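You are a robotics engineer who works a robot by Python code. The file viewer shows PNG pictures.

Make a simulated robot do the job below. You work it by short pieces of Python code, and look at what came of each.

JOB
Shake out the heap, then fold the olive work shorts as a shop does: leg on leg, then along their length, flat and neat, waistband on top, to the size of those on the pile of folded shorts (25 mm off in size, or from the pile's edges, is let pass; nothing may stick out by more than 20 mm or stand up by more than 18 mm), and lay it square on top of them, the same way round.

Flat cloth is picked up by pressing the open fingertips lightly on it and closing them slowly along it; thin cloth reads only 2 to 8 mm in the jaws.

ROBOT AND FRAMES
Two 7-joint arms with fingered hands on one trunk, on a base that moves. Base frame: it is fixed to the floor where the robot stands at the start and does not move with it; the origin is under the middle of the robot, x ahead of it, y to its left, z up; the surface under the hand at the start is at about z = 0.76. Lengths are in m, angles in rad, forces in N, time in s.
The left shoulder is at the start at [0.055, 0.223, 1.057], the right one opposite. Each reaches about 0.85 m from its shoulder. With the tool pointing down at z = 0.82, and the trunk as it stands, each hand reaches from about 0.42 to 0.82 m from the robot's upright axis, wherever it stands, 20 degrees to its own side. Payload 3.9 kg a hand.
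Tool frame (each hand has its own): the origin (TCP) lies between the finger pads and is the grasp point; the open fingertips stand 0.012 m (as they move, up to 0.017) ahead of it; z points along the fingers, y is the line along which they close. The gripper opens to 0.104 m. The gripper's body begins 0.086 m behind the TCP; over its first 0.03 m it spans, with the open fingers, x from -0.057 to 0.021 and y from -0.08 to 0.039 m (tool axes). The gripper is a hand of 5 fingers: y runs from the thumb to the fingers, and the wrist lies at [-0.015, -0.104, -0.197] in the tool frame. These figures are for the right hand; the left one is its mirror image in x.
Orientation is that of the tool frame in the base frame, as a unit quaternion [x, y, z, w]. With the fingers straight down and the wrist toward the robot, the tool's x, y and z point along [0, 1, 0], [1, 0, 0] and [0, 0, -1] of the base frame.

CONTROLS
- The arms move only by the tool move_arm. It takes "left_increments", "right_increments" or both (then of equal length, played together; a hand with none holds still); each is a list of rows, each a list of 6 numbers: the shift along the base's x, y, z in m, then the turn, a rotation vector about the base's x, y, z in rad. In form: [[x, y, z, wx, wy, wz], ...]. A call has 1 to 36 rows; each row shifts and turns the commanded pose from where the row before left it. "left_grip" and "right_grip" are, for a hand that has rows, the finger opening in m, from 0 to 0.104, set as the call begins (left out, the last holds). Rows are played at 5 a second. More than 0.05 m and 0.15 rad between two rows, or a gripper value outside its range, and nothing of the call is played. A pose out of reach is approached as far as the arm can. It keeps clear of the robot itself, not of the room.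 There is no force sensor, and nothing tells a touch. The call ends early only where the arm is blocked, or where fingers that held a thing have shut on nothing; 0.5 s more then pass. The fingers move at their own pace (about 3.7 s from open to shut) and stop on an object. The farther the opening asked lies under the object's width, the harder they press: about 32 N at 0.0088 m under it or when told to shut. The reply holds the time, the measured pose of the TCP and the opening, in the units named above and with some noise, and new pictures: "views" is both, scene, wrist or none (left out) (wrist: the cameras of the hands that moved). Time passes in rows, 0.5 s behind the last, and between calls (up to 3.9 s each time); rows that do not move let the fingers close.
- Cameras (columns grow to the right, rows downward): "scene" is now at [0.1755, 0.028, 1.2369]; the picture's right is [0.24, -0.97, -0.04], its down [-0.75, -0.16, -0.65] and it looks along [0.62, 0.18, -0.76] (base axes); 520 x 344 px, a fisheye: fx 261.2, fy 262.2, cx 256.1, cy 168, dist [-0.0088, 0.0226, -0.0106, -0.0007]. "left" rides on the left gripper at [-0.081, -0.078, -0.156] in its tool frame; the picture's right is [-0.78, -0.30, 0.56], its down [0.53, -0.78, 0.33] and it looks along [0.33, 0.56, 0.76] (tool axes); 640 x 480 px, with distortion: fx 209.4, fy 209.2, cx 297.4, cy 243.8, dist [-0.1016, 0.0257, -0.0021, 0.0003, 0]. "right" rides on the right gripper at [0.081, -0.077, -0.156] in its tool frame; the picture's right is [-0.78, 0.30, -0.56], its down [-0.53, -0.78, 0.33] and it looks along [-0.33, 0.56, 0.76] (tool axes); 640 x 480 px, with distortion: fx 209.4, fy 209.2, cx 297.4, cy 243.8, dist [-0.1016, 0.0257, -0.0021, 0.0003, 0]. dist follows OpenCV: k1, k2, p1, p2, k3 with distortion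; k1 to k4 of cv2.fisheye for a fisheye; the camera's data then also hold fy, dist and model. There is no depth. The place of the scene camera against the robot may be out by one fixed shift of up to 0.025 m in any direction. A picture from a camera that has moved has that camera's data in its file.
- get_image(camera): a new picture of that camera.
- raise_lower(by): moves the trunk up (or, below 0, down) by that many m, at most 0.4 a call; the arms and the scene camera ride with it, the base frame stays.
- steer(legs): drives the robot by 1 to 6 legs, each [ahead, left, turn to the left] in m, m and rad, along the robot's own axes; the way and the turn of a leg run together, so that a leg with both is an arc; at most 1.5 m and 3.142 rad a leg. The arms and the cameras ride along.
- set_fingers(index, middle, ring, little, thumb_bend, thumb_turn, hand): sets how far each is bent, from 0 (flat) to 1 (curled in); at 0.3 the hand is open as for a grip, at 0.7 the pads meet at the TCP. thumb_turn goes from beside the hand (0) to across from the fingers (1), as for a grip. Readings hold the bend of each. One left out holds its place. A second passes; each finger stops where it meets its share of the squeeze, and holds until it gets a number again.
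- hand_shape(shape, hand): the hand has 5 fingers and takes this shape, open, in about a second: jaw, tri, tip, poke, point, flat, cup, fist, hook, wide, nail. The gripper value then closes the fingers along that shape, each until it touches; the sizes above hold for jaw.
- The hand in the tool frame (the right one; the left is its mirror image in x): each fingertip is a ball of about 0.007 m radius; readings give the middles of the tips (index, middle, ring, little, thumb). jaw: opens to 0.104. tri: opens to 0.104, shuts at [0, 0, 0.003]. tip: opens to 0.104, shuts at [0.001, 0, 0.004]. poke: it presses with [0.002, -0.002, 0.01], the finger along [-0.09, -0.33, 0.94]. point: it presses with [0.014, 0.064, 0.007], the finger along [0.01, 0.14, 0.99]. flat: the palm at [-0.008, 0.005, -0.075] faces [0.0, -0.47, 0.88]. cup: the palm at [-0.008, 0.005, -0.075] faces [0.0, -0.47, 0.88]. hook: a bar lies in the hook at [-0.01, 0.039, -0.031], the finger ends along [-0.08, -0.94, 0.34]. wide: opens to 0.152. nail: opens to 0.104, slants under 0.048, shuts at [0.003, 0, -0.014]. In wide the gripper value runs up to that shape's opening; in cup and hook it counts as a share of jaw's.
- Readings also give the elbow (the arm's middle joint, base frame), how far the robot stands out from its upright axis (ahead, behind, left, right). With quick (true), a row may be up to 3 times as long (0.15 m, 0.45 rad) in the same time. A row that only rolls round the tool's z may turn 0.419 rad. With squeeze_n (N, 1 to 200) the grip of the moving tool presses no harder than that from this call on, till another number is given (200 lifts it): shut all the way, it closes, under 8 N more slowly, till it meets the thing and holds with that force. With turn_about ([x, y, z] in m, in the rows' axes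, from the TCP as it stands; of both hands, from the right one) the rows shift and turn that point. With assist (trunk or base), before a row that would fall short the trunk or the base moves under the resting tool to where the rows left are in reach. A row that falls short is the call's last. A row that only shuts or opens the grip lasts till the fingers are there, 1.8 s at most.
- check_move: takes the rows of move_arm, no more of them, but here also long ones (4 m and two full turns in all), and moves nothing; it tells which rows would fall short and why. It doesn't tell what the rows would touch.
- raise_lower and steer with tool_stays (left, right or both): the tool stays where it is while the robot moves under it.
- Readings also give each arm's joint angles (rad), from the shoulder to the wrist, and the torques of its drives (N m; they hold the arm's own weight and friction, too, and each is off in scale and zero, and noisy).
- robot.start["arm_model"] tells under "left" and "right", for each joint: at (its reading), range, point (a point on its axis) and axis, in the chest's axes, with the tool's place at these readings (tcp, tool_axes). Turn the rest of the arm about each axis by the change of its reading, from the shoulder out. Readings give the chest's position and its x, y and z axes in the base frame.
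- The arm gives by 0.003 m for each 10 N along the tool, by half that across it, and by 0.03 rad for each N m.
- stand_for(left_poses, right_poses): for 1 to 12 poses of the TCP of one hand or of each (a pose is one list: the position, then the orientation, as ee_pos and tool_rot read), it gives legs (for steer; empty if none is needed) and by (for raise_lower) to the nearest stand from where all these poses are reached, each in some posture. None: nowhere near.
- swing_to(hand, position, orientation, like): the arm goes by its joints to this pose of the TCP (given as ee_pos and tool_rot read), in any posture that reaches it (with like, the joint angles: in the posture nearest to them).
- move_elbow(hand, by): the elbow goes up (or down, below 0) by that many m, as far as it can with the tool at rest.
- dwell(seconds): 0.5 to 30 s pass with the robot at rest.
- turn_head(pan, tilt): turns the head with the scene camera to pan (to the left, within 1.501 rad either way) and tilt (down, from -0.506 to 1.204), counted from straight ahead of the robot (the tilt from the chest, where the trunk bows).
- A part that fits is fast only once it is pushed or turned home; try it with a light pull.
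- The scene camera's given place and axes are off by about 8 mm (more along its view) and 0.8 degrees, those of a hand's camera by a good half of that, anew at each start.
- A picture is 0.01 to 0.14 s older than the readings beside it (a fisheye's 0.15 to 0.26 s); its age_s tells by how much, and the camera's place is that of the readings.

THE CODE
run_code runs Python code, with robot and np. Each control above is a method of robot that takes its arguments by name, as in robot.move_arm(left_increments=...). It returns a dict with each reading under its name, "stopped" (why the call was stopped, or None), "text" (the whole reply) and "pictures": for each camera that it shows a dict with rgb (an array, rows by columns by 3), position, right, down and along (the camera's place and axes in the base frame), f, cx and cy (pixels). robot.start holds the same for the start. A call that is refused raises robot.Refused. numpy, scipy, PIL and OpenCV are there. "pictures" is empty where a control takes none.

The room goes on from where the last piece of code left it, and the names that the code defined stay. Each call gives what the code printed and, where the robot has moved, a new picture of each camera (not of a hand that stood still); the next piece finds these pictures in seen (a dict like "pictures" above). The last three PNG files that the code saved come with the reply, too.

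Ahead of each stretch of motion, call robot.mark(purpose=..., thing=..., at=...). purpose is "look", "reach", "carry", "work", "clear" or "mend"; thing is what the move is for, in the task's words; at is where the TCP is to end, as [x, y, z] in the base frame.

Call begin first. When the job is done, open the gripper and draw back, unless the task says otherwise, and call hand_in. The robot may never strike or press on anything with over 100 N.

Request:
begin()

```text
The code runs in /workdir/runs/start0.
time: 0.0
left_ee_pos: [0.4551, 0.302, 1.081]
left_tool_rot: [0.706, 0.708, -0.001, 0.001]
left_gripper_width: 0.1037
left_shape: jaw
left_bend: [0.3, 0.3, 0.3, 0.3, 0.3, 0.97]
left_fingertips: [[-0.0059, 0.0577, 0.004], [0.011, 0.0593, 0.0038], [0.0276, 0.0597, 0.0001], [0.0432, 0.0563, -0.0191], [0.0, -0.059, 0.0022]]
left_joint angles: [2.049, 1.155, -1.169, 1.981, 1.491, -1.712, 0.794]
left_joint torques: [9.05, -3.72, 7.74, -1.54, -0.42, 0.71, -0.08]
left_elbow: [0.194, 0.515, 1.111]
right_ee_pos: [0.484, -0.0883, 0.983]
right_tool_rot: [0.706, 0.708, -0.002, -0.001]
right_gripper_width: 0.1037
right_shape: jaw
right_bend: [0.3, 0.3, 0.3, 0.3, 0.3, 0.97]
right_fingertips: [[0.006, 0.057, 0.0022], [-0.0105, 0.0599, 0.0042], [-0.0281, 0.0588, 0.0004], [-0.0425, 0.0571, -0.019], [-0.0003, -0.0594, 0.0016]]
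right_joint angles: [1.876, 0.604, -1.314, 2.033, -1.953, 1.712, -1.794]
right_joint torques: [16.6, 0.5, 7.57, -1.73, -0.97, -0.19, -0.05]
right_elbow: [0.332, -0.393, 1.103]
trunk travel left (down, up): [-0.181, 0.211]
robot x, y, heading: [-0.0016, 0.0008, -0.002]
stands out: [0.56, 0.42, 0.59, 0.46]
chest position: [0.0176, 0.001, 1.0629]
chest axes: [[0.9872, -0.0001, -0.1597], [0.0, 1.0, -0.001], [0.1597, 0.0009, 0.9872]]
head pan, tilt: [0.243, 0.712]
at 0 s; pictures: scene, right, left
```

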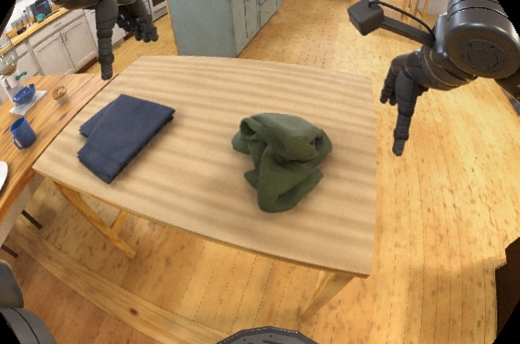

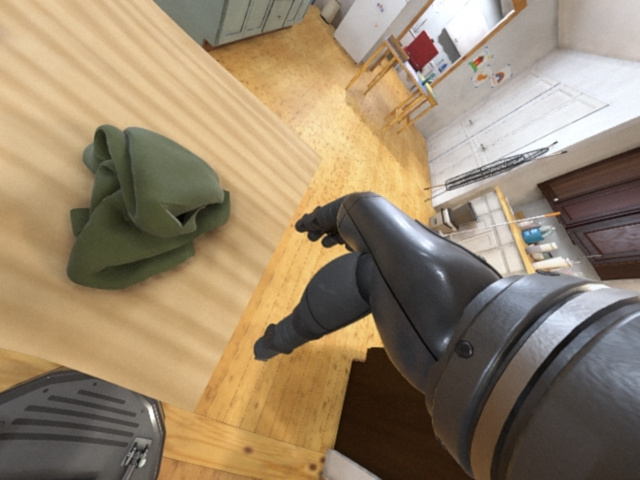

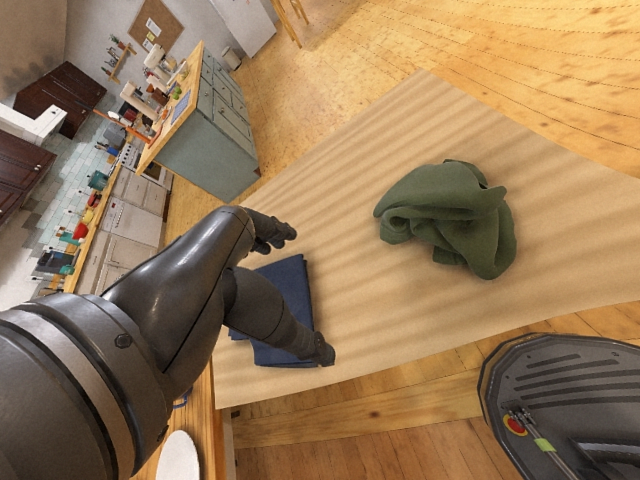

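```python
import cv2, numpy as np, json
from PIL import Image
from scipy.spatial.transform import Rotation as Rot
S=robot.start
print(S.keys())
for k,v in S['pictures'].items():
    print(k,{a:(b if a!='rgb' else b.shape) for a,b in v.items()})
print(S['arm_model'])
```

```text
dict_keys(['stopped', 'text', 'time', 'left_ee_pos', 'left_tool_rot', 'left_gripper_width', 'left_shape', 'left_bend', 'left_fingertips', 'left_joint angles', 'left_joint torques', 'left_elbow', 'right_ee_pos', 'right_tool_rot', 'right_gripper_width', 'right_shape', 'right_bend', 'right_fingertips', 'right_joint angles', 'right_joint torques', 'right_elbow', 'trunk travel left (down, up)', 'robot x, y, heading', 'stands out', 'chest position', 'chest axes', 'head pan, tilt', 'pictures', 'arm_model'])
scene {'position': array([0.1755, 0.028 , 1.2369]), 'right': array([ 0.2379, -0.9706, -0.0376]), 'down': array([-0.7468, -0.1581, -0.646 ]), 'along': array([ 0.6211,  0.1817, -0.7624]), 'f': 261.2, 'cx': 256.1, 'cy': 168.0, 'fy': 262.2, 'dist': array([-0.0088,  0.0226, -0.0106, -0.0007]), 'model': 'fisheye', 'age_s': 0.253, 'rgb': (344, 520, 3)}
right {'position': array([ 0.4066, -0.0074,  1.1382]), 'right': array([ 0.3002, -0.7741,  0.5574]), 'down': array([-0.7763, -0.5378, -0.3287]), 'along': array([ 0.5543, -0.3341, -0.7624]), 'f': 209.4, 'cx': 297.4, 'cy': 243.8, 'fy': 209.2, 'dist': array([-0.1016,  0.0257, -0.0021,  0.0003,  0.    ]), 'model': 'radial', 'age_s': 0.02, 'rgb': (480, 640, 3)}
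left {'position': array([0.3776, 0.2209, 1.2351]), 'right': array([-0.2934, -0.7787, -0.5546]), 'down': array([-0.7783,  0.5315, -0.3344]), 'along': array([ 0.5551,  0.3336, -0.7619]), 'f': 209.4, 'cx': 297.4, 'cy': 243.8, 'fy': 209.2, 'dist': array([-0.1016,  0.0257, -0.0021,  0.0003,  0.    ]), 'model': 'radial', 'age_s': 0.02, 'rgb': (480, 640, 3)}
{'left': {'at': [2.04919, 1.15593, -1.17007, 1.98043, 1.48999, -1.71234, 0.79447], 'range': [[-1.15192, 2.96706], [-0.40143, 2.56563], [-2.56563, 2.56563], [0.03491, 2.51327], [-2.86234, 2.86234], [-2.00713, 2.00713], [-3.00197, 3.00197]], 'point': [[0.0381, 0.1525, 0.0006], [0.0381, 0.222, 0.0006], [0.0733, 0.312, 0.019], [0.1665, 0.5144, 0.0766], [0.2142, 0.46, 0.1439], [0.292, 0.3149, 0.2672], [0.3317, 0.3149, 0.2292]], 'axis': [[0.0002, -1.0, -0.0009], [-0.4618, -0.0009, 0.887], [-0.3573, -0.9151, -0.187], [0.7419, -0.1565, -0.652], [-0.3781, 0.7054, -0.5995], [-0.4921, -0.7017, -0.5152], [-0.7229, -0.0003, 0.6909]], 'slides': [False, False, False, False, False, False, False], 'tcp': [0.4269, 0.2999, 0.0894], 'tool_axes': [[-0.0012, 1.0, -0.0009], [0.9869, 0.0014, 0.1616], [0.1616, -0.0007, -0.9869]]}, 'right': {'at': [1.87571, 0.60388, -1.31353, 2.03401, -1.95285, 1.71252, -1.7935], 'range': [[-1.15192, 2.96706], [-0.40143, 2.56563], [-2.56563, 2.56563], [0.03491, 2.51327], [-2.86234, 2.86234], [-2.00713, 2.00713], [-3.00197, 3.00197]], 'point': [[0.0382, -0.1546, 0.0003], [0.0382, -0.2241, 0.0002], [0.1153, -0.2799, 0.0246], [0.3043, -0.3942, 0.0896], [0.327, -0.3038, 0.1224], [0.3371, -0.1053, 0.1749], [0.3767, -0.1052, 0.1367]], 'axis': [[0.0002, -1.0, -0.0009], [0.3018, 0.0009, -0.9534], [0.7848, -0.568, 0.2479], [-0.4296, -0.2104, 0.8782], [0.0489, 0.9656, 0.2552], [-0.6765, 0.2201, -0.7028], [0.7205, 0.0005, -0.6935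]], 'slides': [False, False, False, False, False, False, False], 'tcp': [0.4714, -0.0902, -0.0034], 'tool_axes': [[-0.001, 1.0, -0.0003], [0.9874, 0.001, 0.1581], [0.1581, -0.0001, -0.9874]]}}
at 0 s; pictures: none, as the robot has not moved
```

```python
def proj(c,P):
    P=np.asarray(P,float); d=P-c['position']
    x=d@c['right']; y=d@c['down']; z=d@c['along']
    k=c['dist']
    if c['model']=='fisheye':
        r=np.hypot(x,y); th=np.arctan2(r,z)
        td=th*(1+k[0]*th**2+k[1]*th**4+k[2]*th**6+k[3]*th**8)
        s=td/np.maximum(r,1e-9)
        u=c['f']*x*s+c['cx']; v=c['fy']*y*s+c['cy']
        bad=th>1.45
    else:
        zz=np.maximum(z,1e-6)
        a=x/zz;b=y/zz;r2=a*a+b*b
        rad=1+k[0]*r2+k[1]*r2**2+k[4]*r2**3
        xa=a*rad+2*k[2]*a*b+k[3]*(r2+2*a*a); yb=b*rad+k[2]*(r2+2*b*b)+2*k[3]*a*b
        u=c['f']*xa+c['cx']; v=c['fy']*yb+c['cy']
        bad=(z<=0.01)|(r2>6)
    u=np.where(bad,-1e4,u); v=np.where(bad,-1e4,v)
    return np.stack([u,v],-1)
def ray(c,uv):
    uv=np.asarray(uv,float).reshape(-1,1,2)
    K=np.array([[c['f'],0,c['cx']],[0,c['fy'],c['cy']],[0,0,1]])
    if c['model']=='fisheye':
        xd=(uv[:,0,0]-c['cx'])/c['f']; yd=(uv[:,0,1]-c['cy'])/c['fy']
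        td=np.hypot(xd,yd); th=td.copy(); k=c['dist']
        for i in range(30):
            th=td/(1+k[0]*th**2+k[1]*th**4+k[2]*th**6+k[3]*th**8)
        s=np.sin(th)/np.maximum(td,1e-9)
        d=np.stack([xd*s,yd*s,np.cos(th)],-1)
    else:
        n=cv2.undistortPointsIter(uv,K,np.array(c['dist']),None,None,(3,100,1e-9))[:,0]
        d=np.concatenate([n,np.ones((len(n),1))],1)
    D=d[:,:1]*c['right']+d[:,1:2]*c['down']+d[:,2:]*c['along']
    return D/np.linalg.norm(D,axis=1,keepdims=True)
def hit(c,uv,z=0.76):
    D=ray(c,uv); t=(z-c['position'][2])/D[:,2]
    return c['position']+D*t[:,None]
def tri(obs):
    A=np.zeros((3,3));b=np.zeros(3); R=[]
    for c,uv in obs:
        d=ray(c,uv)[0]; M=np.eye(3)-np.outer(d,d); A+=M; b+=M@c['position']; R.append((M,c['position']))
    p=np.linalg.solve(A,b)
    return p,[float(np.linalg.norm(M@(p-o))) for M,o in R]
def top(c,z=0.76,xr=(0.2,1.0),yr=(-0.2,0.8),res=0.001,grid=True,gain=1.0,step=0.05):
    xs=np.arange(xr[1],xr[0],-res); ys=np.arange(yr[1],yr[0],-res)
    X,Y=np.meshgrid(xs,ys,indexing='ij')
    uv=proj(c,np.stack([X,Y,np.full_like(X,z)],-1)).astype(np.float32)
    im=cv2.remap(c['rgb'],uv[...,0],uv[...,1],cv2.INTER_CUBIC)
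    if gain!=1: im=(255*(im/255.)**(1/gain)).astype(np.uint8)
    im=np.ascontiguousarray(im)
    if grid:
        ov=im.copy()
        for x in np.arange(np.ceil(xr[0]/step)*step,xr[1],step):
            r=int(round((xr[1]-x)/res)); cv2.line(ov,(0,r),(im.shape[1],r),(255,255,255),1)
        for y in np.arange(np.ceil(yr[0]/step)*step,yr[1],step):
            q=int(round((yr[1]-y)/res)); cv2.line(ov,(q,0),(q,im.shape[0]),(255,255,255),1)
        im=cv2.addWeighted(im,0.8,ov,0.2,0)
        for x in np.arange(np.ceil(xr[0]/step)*step,xr[1],step):
            r=int(round((xr[1]-x)/res)); cv2.putText(im,'%.2f'%x,(2,r-2),0,0.4,(255,0,0),1)
        for y in np.arange(np.ceil(yr[0]/step)*step,yr[1],step):
            q=int(round((yr[1]-y)/res)); cv2.putText(im,'%.2f'%y,(q-14,12),0,0.4,(0,0,255),1)
    return im
def save(im,n): Image.fromarray(im).save(n)
def crop(c,box,s=4,gain=1.0):
    x0,y0,x1,y1=box
    im=cv2.resize(c['rgb'][y0:y1,x0:x1],None,fx=s,fy=s,interpolation=cv2.INTER_CUBIC)
    if gain!=1: im=(255*(im/255.)**(1/gain)).astype(np.uint8)
    return im
P0=S['pictures']
for k in P0: save(top(P0[k],gain=1.3),k+'_top.png')
```

```text
at 0 s; pictures: scene_top.png, right_top.png, left_top.png
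```

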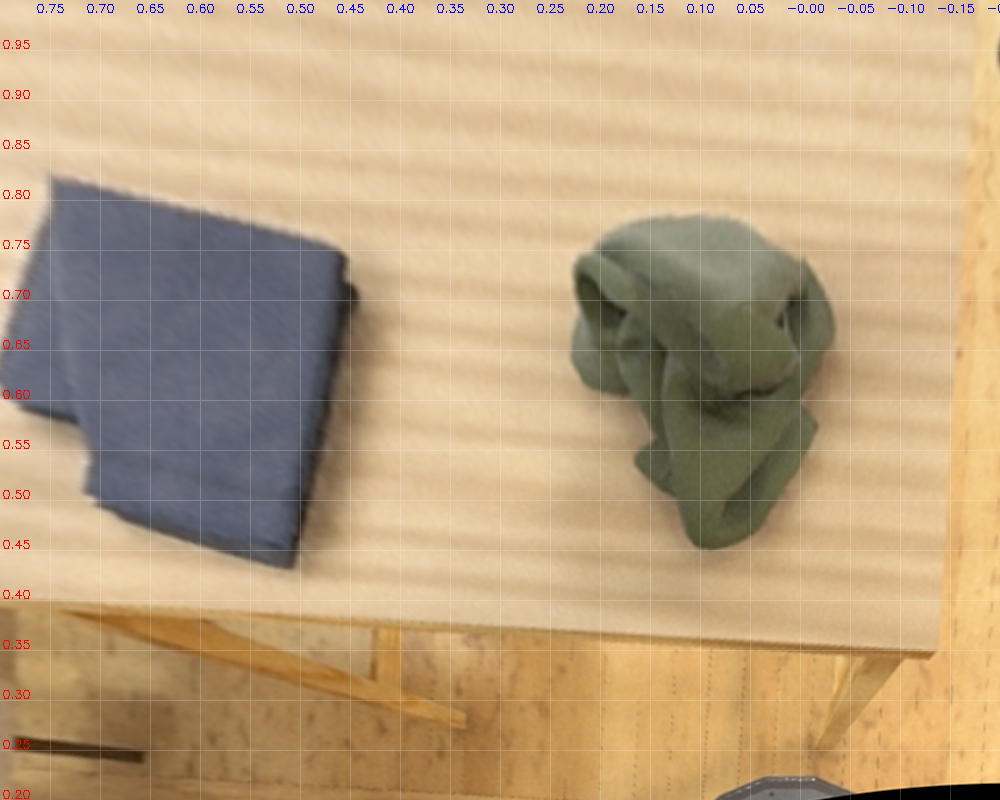

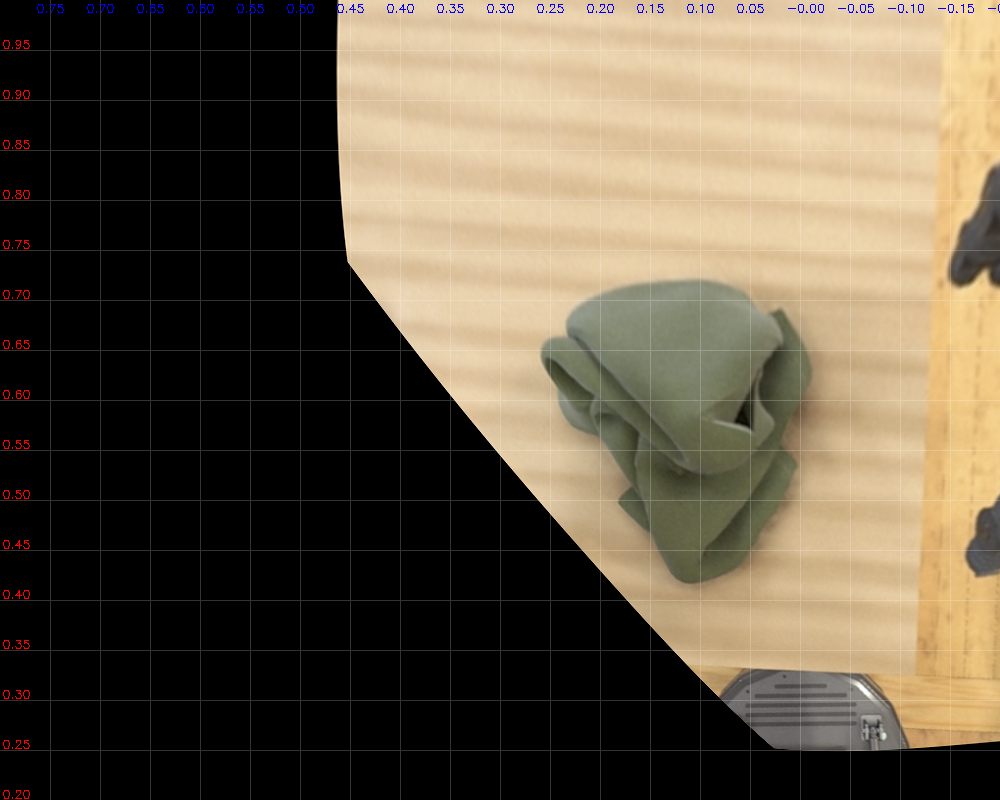

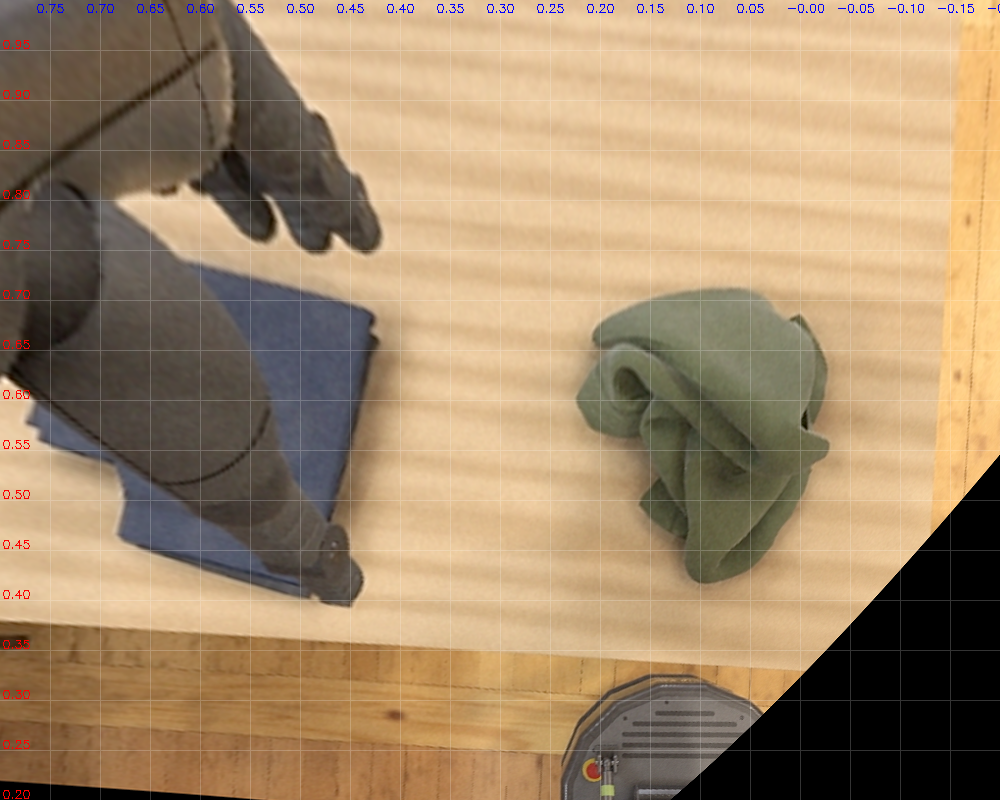

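```python
save(crop(P0['right'],(50,110,250,310),5,1.6),'a.png')
save(crop(P0['left'],(350,130,540,300),5,1.6),'b.png')
save(crop(P0['scene'],(50,70,350,230),4,1.7),'c.png')
```

```text
at 0 s; pictures: a.png, b.png, c.png
```

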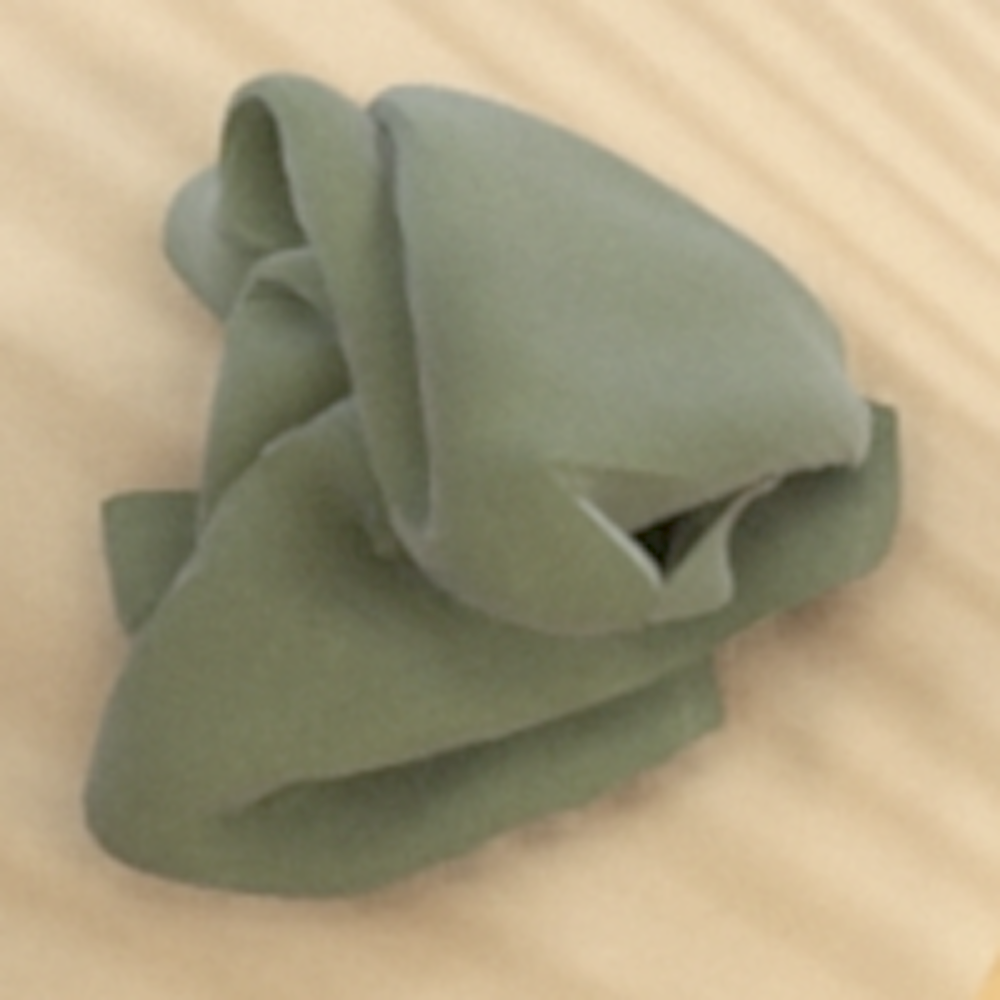

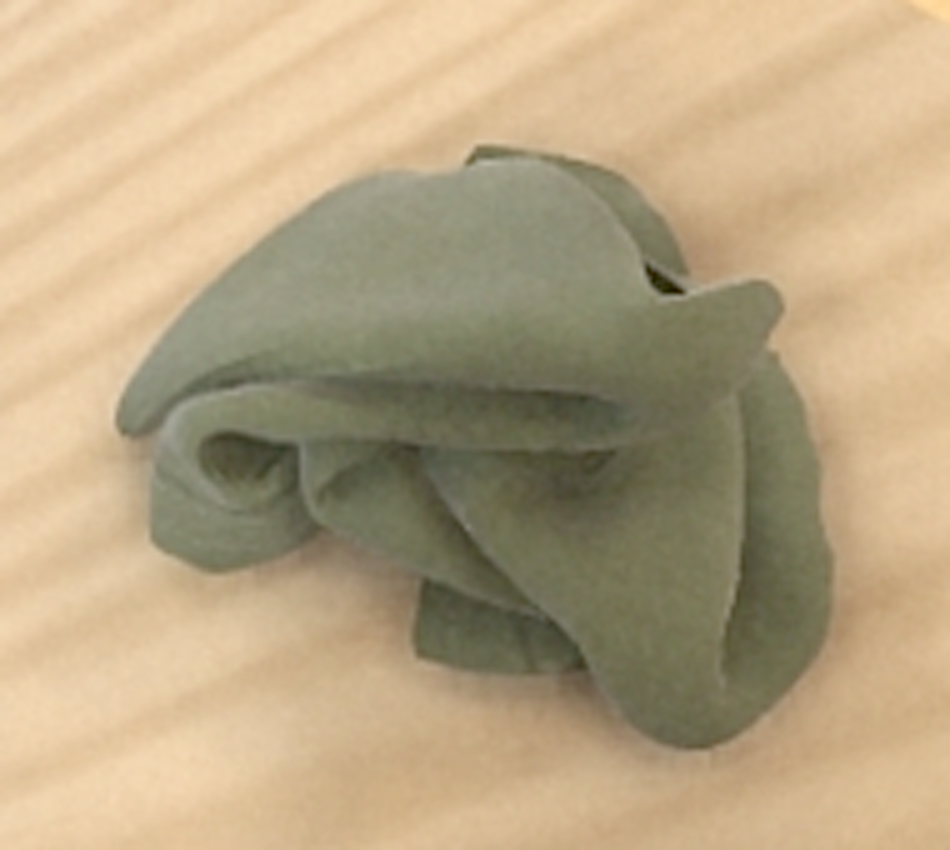

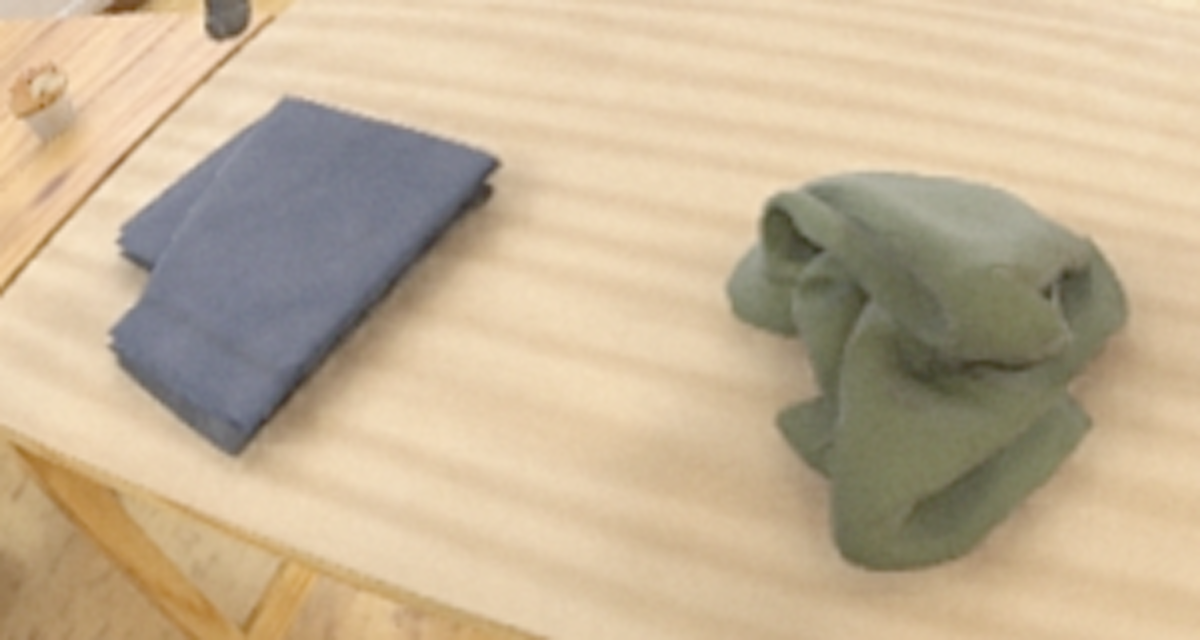

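```python
def grab(cam,n=6):
    ims=[]
    for i in range(n):
        r=robot.get_image(camera=cam); c=r['pictures'][cam]; ims.append(c['rgb'].astype(np.float32))
    c=dict(c); c['f32']=np.mean(ims,0); c['rgb']=np.clip(c['f32']+.5,0,255).astype(np.uint8)
    return c
A0={k:grab(k,8) for k in ['scene','left','right']}
def enh(c,box,s=5,lo=20,hi=140,sharp=1.0):
    x0,y0,x1,y1=box
    f=c.get('f32',c['rgb'].astype(np.float32))[y0:y1,x0:x1]
    f=cv2.resize(f,None,fx=s,fy=s,interpolation=cv2.INTER_LANCZOS4)
    f=f+sharp*(f-cv2.GaussianBlur(f,(0,0),s*1.5))
    return (255*np.clip((f-lo)/(hi-lo),0,1)).astype(np.uint8)
save(enh(A0['right'],(50,110,250,310),5),'a.png')
save(enh(A0['left'],(350,130,540,300),5),'b.png')
save(enh(A0['scene'],(60,80,190,200),8),'c.png')
for k in A0: print(A0[k]['position'],A0[k]['along'])
```

```text
[0.1755 0.028  1.2369] [ 0.6211  0.1817 -0.7624]
[0.3776 0.2209 1.2351] [ 0.5551  0.3336 -0.7619]
[ 0.4066 -0.0074  1.1382] [ 0.5543 -0.3341 -0.7624]
at 0 s; pictures: a.png, b.png, c.png
```

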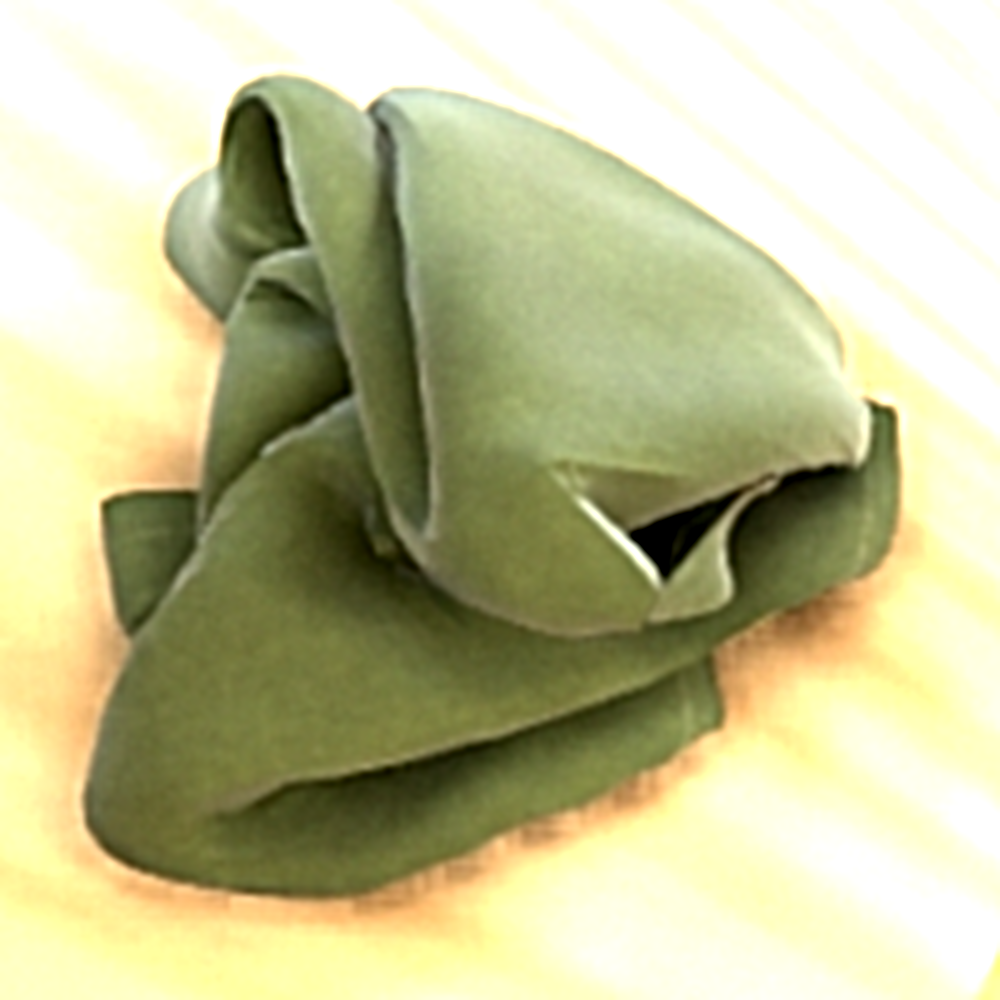

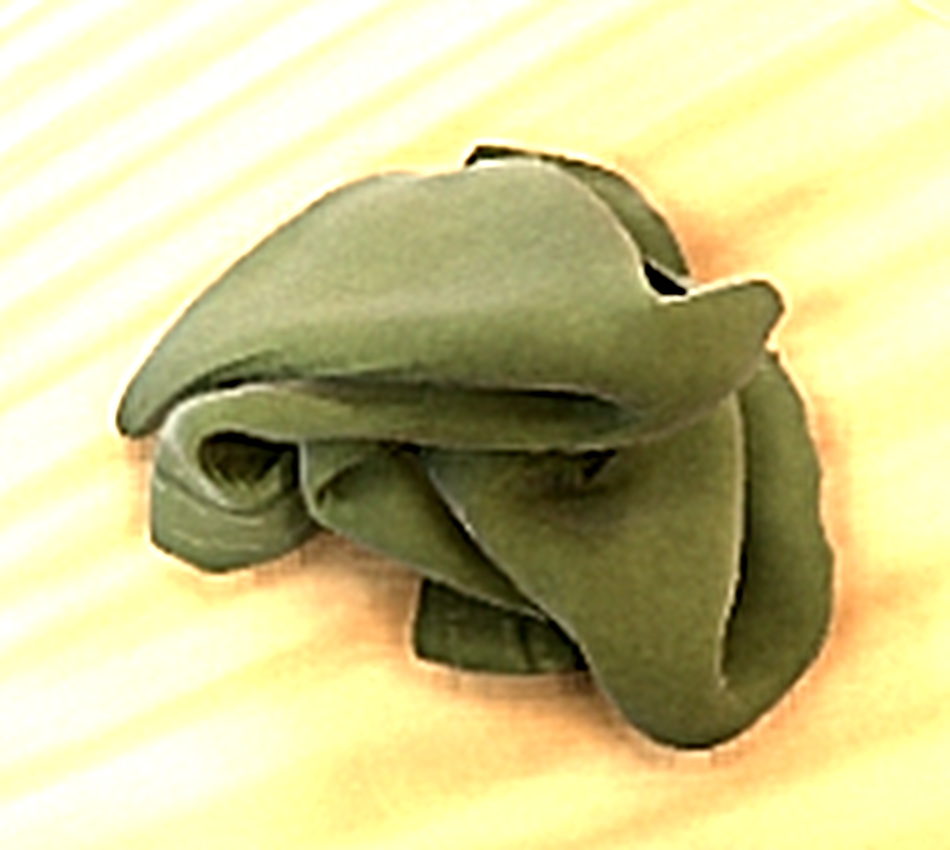

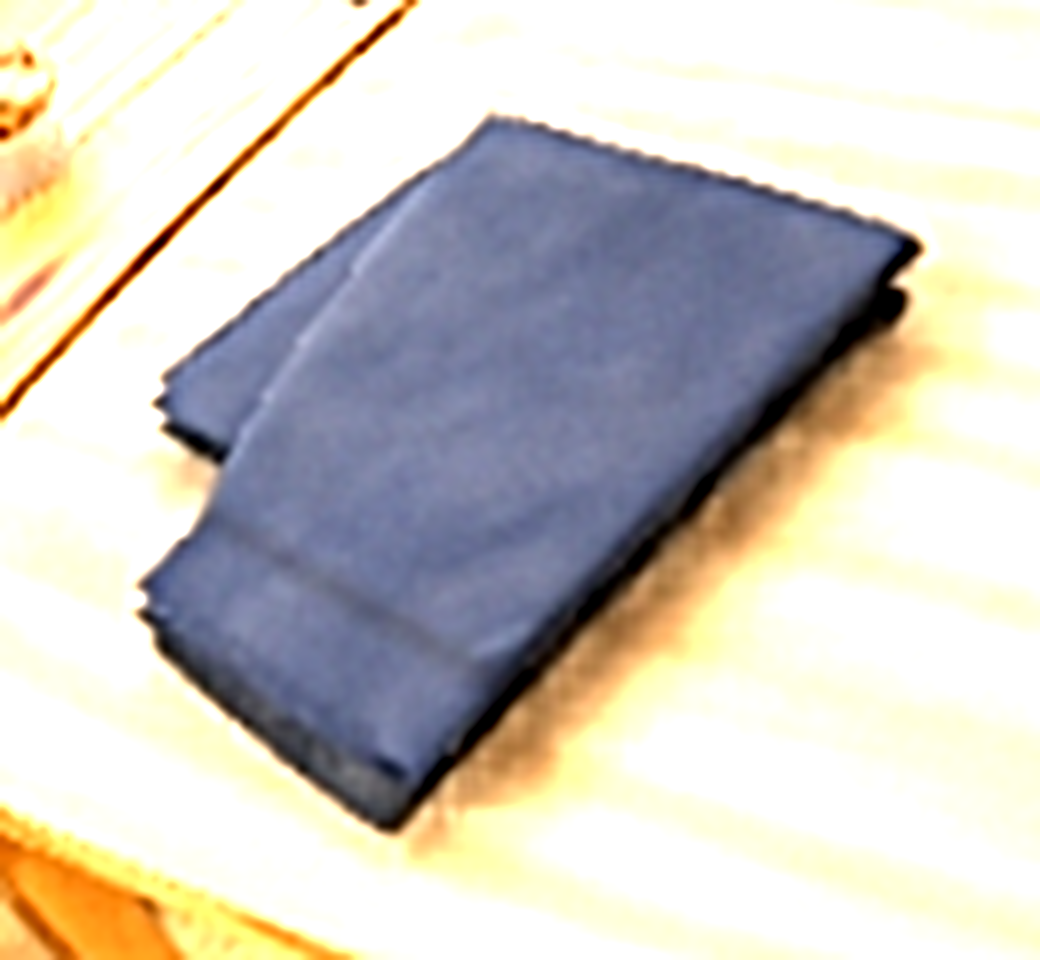

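```python
A0={k:grab(k,24) for k in ['scene','left','right']}
save(np.hstack([enh(A0['left'],(425,235,480,275),12,10,90),enh(A0['left'],(372,210,427,250),12,30,130)]),'a.png')
save(np.hstack([enh(A0['right'],(62,200,102,245),12,20,110),enh(A0['right'],(170,225,210,270),12,20,110),enh(A0['right'],(200,185,240,230),12,20,110)]),'b.png')
save(np.hstack([top(A0['scene'],xr=(0.2,1.3),yr=(-0.3,1.0),res=0.002,step=0.1),top(A0['left'],xr=(0.2,1.3),yr=(-0.3,1.0),res=0.002,step=0.1)]),'c.png')
```

```text
at 0 s; pictures: a.png, b.png, c.png
```

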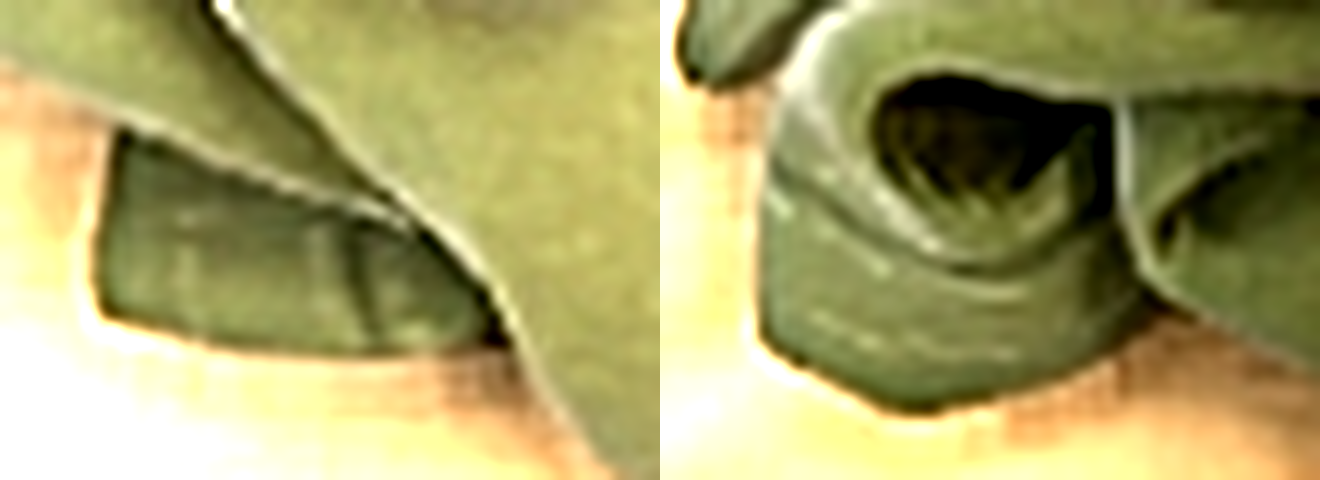

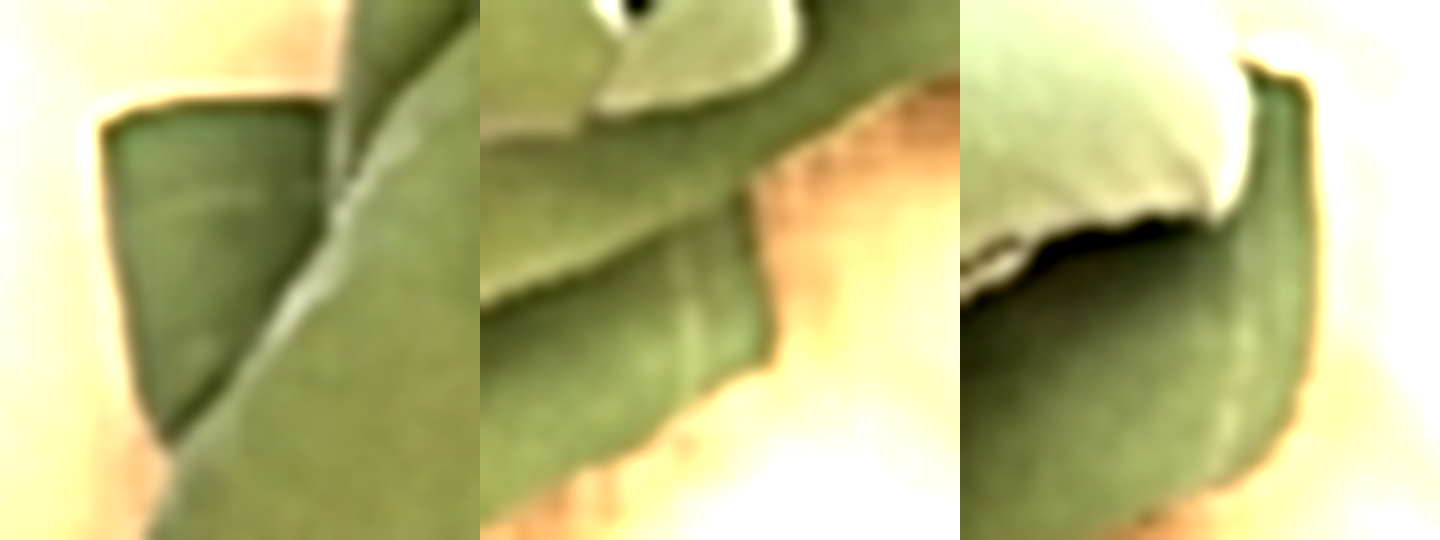

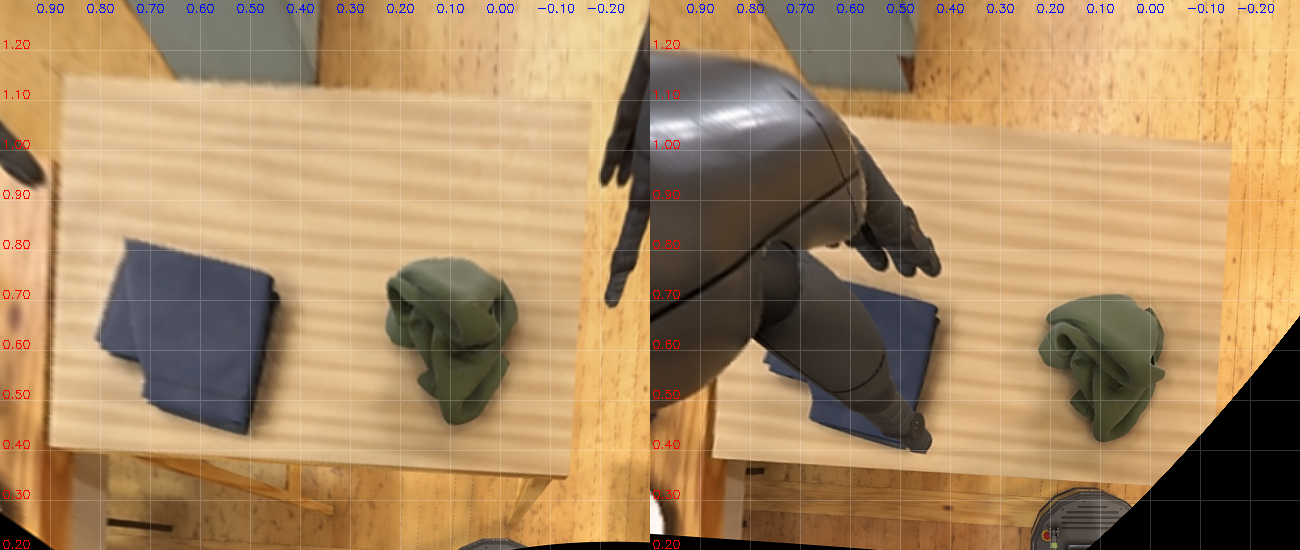

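```python
def tiles(items,h=14,s=10,gain=1.0):
    out=[]
    for c,(u,v) in items:
        f=cv2.copyMakeBorder(c['rgb'],h,h,h,h,cv2.BORDER_CONSTANT)
        t=cv2.resize(f[v:v+2*h+1,u:u+2*h+1],None,fx=s,fy=s,interpolation=cv2.INTER_CUBIC)
        t=(255*(t/255.)**(1/gain)).astype(np.uint8)
        m=h*s+s//2
        cv2.drawMarker(t,(m,m),(255,0,0),cv2.MARKER_CROSS,12,1)
        cv2.putText(t,'%d,%d'%(u,v),(3,14),0,0.5,(0,0,255),1)
        out.append(t)
    while len(out)%4: out.append(np.zeros_like(out[0]))
    return np.vstack([np.hstack(out[i:i+4]) for i in range(0,len(out),4)])
s,l,r=A0['scene'],A0['left'],A0['right']
save(tiles([(s,(370,275)),(r,(194,412)),(s,(33,168)),(l,(217,408)),(s,(371,78)),(r,(322,158)),(l,(424,68)),(s,(143,56)),
 (s,(244,174)),(r,(70,210)),(l,(433,261)),(s,(323,176)),(r,(194,254)),(s,(175,110)),(l,(302,254)),(l,(255,365))],gain=1.2),'a.png')
```

```text
at 0 s; pictures: a.png
```

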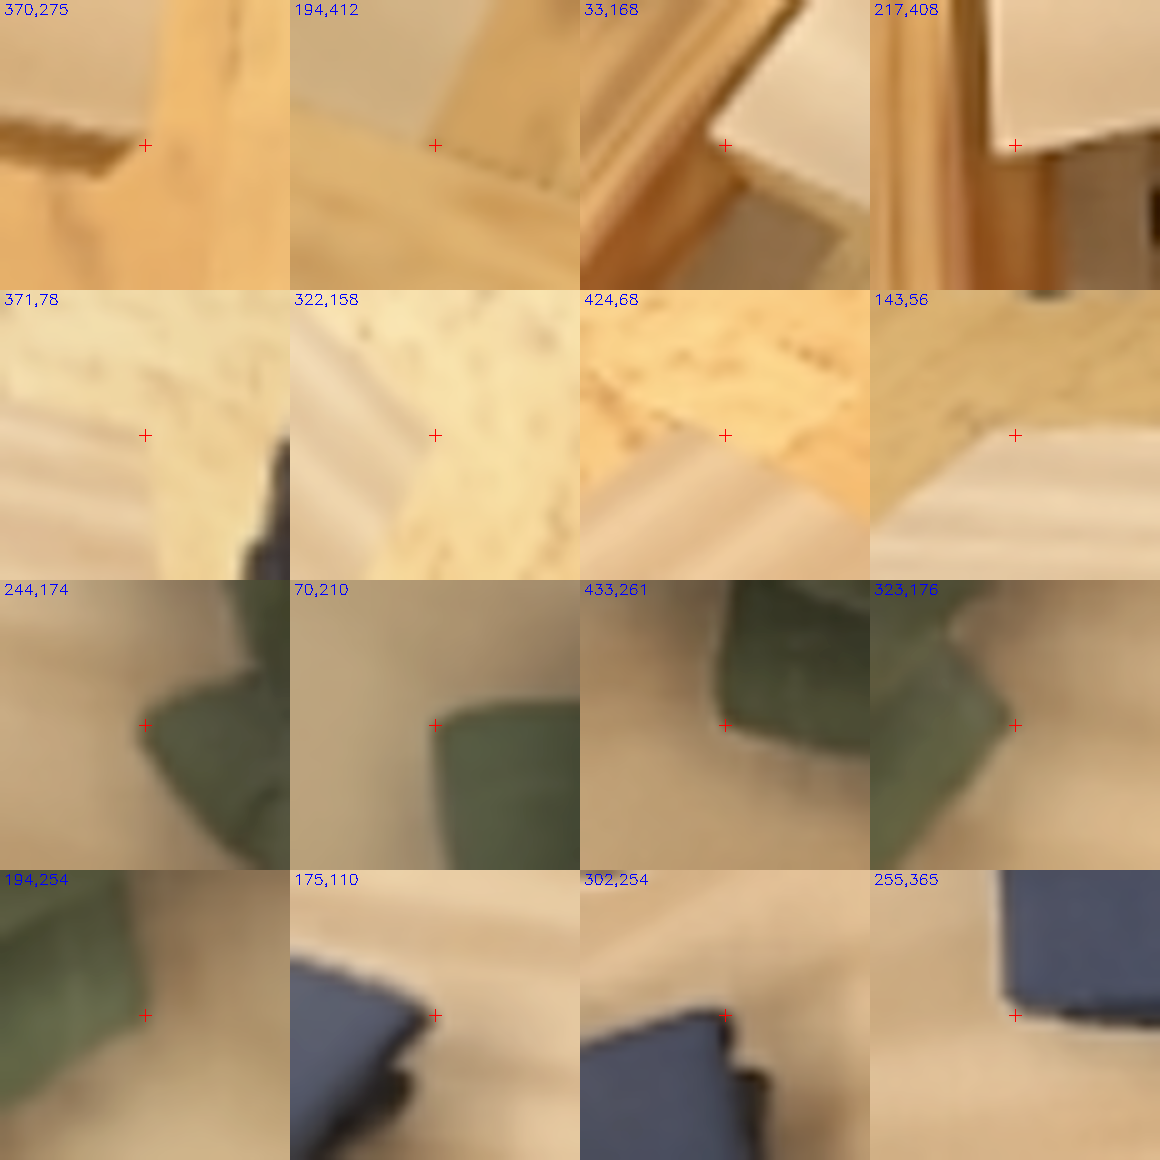

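```python
from scipy.optimize import least_squares
CAL={'scene':np.zeros(6),'left':np.zeros(6),'right':np.zeros(6)}
def adj(c,p):
    # p: shift (in camera axes) and rotation (camera axes)
    c=dict(c); M=np.stack([c['right'],c['down'],c['along']],1)
    c['position']=c['position']+M@p[:3]
    M=M@Rot.from_rotvec(p[3:6]).as_matrix()
    c['right'],c['down'],c['along']=M[:,0],M[:,1],M[:,2]
    return c
tab_obs=[('scene',0,(370,274.3)),('right',0,(192.8,412)),('scene',1,(31.2,166.7)),('left',1,(214.8,409)),('scene',2,(370.8,78)),('right',2,(322.3,158.3)),('left',2,(420.8,66.6)),('scene',3,(140.8,55.3))]
pt_obs=[[('scene',(243.2,174)),('right',(69.8,209.2)),('left',(432.3,261))],[('scene',(322.8,175.6)),('right',(194.2,254.3))],[('scene',(174.6,109.9)),('left',(302.5,253.3))]]
def tabc(t):
    x,y,th,w,d,z=t; ex=np.array([np.cos(th),np.sin(th),0]); ey=np.array([-np.sin(th),np.cos(th),0]); o=np.array([x,y,z])
    return [o,o+w*ey,o+d*ex,o+w*ey+d*ex]
def res(v):
    cs={k:adj(A0[k],v[6*i:6*i+6]) for i,k in enumerate(['scene','left','right'])}
    T=tabc(v[18:24]); R=[]
    for k,i,uv in tab_obs: R+=list((proj(cs[k],T[i])-uv)/0.6)
    for j,o in enumerate(pt_obs):
        for k,uv in o: R+=list((proj(cs[k],v[24+3*j:27+3*j])-uv)/0.7)
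    R+=list(v[0:3]/0.016)+list(v[3:6]/0.01)+list(v[6:9]/0.003)+list(v[9:12]/0.005)+list(v[12:15]/0.003)+list(v[15:18]/0.005)+[(v[23]-0.76)/0.005]
    return np.array(R)
v0=np.r_[np.zeros(18),0.33,-0.12,-0.05,1,0.7,0.76,0.5,0.17,0.77,0.53,0,0.77,0.68,0.42,0.79]
o=least_squares(res,v0); v=o.x
np.set_printoptions(precision=4,suppress=True,linewidth=150)
print(v[:18].reshape(3,6)); print(v[18:24]); print(v[24:].reshape(-1,3)); print(o.fun.round(1))
print(np.sqrt(np.diag(np.linalg.inv(o.jac.T@o.jac)))[18:])
print(np.array(tabc(v[18:24])))
for i,k in enumerate(['scene','left','right']): CAL[k]=v[6*i:6*i+6]
def cal(c,k): return adj(c,CAL[k])
C0={k:cal(A0[k],k) for k in A0}
print(C0['scene']['position']-A0['scene']['position'])
```

```text
[[-0.0122  0.0173  0.0099 -0.0094 -0.0038  0.0023]
 [-0.0024  0.0006  0.0007 -0.0016 -0.0038 -0.008 ]
 [ 0.0012  0.0023  0.002  -0.0037  0.0063  0.0048]]
[ 0.3263 -0.1161 -0.0565  0.989   0.6919  0.7648]
[[ 0.4948  0.1675  0.7792]
 [ 0.5317 -0.0024  0.7716]
 [ 0.6632  0.4149  0.7956]]
[-0.1  0.2 -0.3 -0.4 -0.1 -0.   0.3  0.2  0.   0.1  1.   0.6 -0.4 -0.3 -0.3  0.4 -0.  -0.1 -0.1  0.3 -0.2 -0.3 -0.1 -0.1  0.1  0.1  0.6 -0.3 -0.2
  0.6 -0.8  1.1  0.6 -0.9 -0.4  0.2 -0.8  0.2  0.2 -0.3 -0.8 -1.6  0.4  0.8  0.7 -0.7  1.3  1.   1. ]
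[0.0027 0.0035 0.0036 0.0115 0.0082 0.0044 0.003  0.0028 0.0049 0.004  0.003  0.007  0.0072 0.0061 0.008 ]
[[ 0.3263 -0.1161  0.7648]
 [ 0.3822  0.8713  0.7648]
 [ 1.0171 -0.1552  0.7648]
 [ 1.073   0.8322  0.7648]]
[-0.0096  0.0109 -0.0183]
at 0 s; pictures: none, as the robot has not moved
```

```python
save(np.hstack([top(C0[k],z=0.793,xr=(0.33,0.85),yr=(0.35,0.85),res=0.0007,gain=1.6) for k in ['scene','left']]),'a.png')
save(np.hstack([top(C0[k],z=0.778,xr=(0.38,0.75),yr=(-0.05,0.3),res=0.0007,gain=1.6) for k in ['scene','left','right']]),'b.png')
def Lp(u,v): return (350+(u+.5)/5-.5,130+(v+.5)/5-.5)
def Rp(u,v): return (50+(u+.5)/5-.5,110+(v+.5)/5-.5)
def Sp(u,v): return (50+(u+.5)/4-.5,70+(v+.5)/4-.5)
for n,o in {'crotch tip':[('left',Lp(770,283)),('right',Rp(665,585))],'far hem':[('left',Lp(478,146)),('right',Rp(897,405))],'near fold':[('left',Lp(690,745)),('right',Rp(90,830)),('scene',Sp(870,565))],'loop':[('left',Lp(215,450)),('right',Rp(255,100)),('scene',Sp(778,210))],'fold2':[('left',Lp(315,495)),('right',Rp(262,285)),('scene',Sp(810,280))],'tip':[('left',Lp(122,430)),('right',Rp(375,105))]}.items():
    print(n,tri([(C0[k],uv) for k,uv in o]))
```

```text
crotch tip (array([0.5229, 0.0269, 0.8624]), [0.001647512787417811, 0.001647512787417774])
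far hem (array([0.6796, 0.0123, 0.7776]), [0.00046621637390569355, 0.00046621637390557993])
near fold (array([0.4221, 0.107 , 0.7717]), [0.0027208000717667234, 0.006296017978789573, 0.008573852990535053])
loop (array([0.5866, 0.1873, 0.8446]), [0.0026058843155015486, 0.0021450039956070074, 0.0013671952419077463])
fold2 (array([0.5571, 0.1639, 0.8208]), [0.002214826991740999, 0.001481202964469784, 0.003064214232939275])
tip (array([0.6537, 0.2112, 0.7808]), [0.0006618311421613475, 0.0006618311421612854])
at 0 s; pictures: a.png, b.png
```

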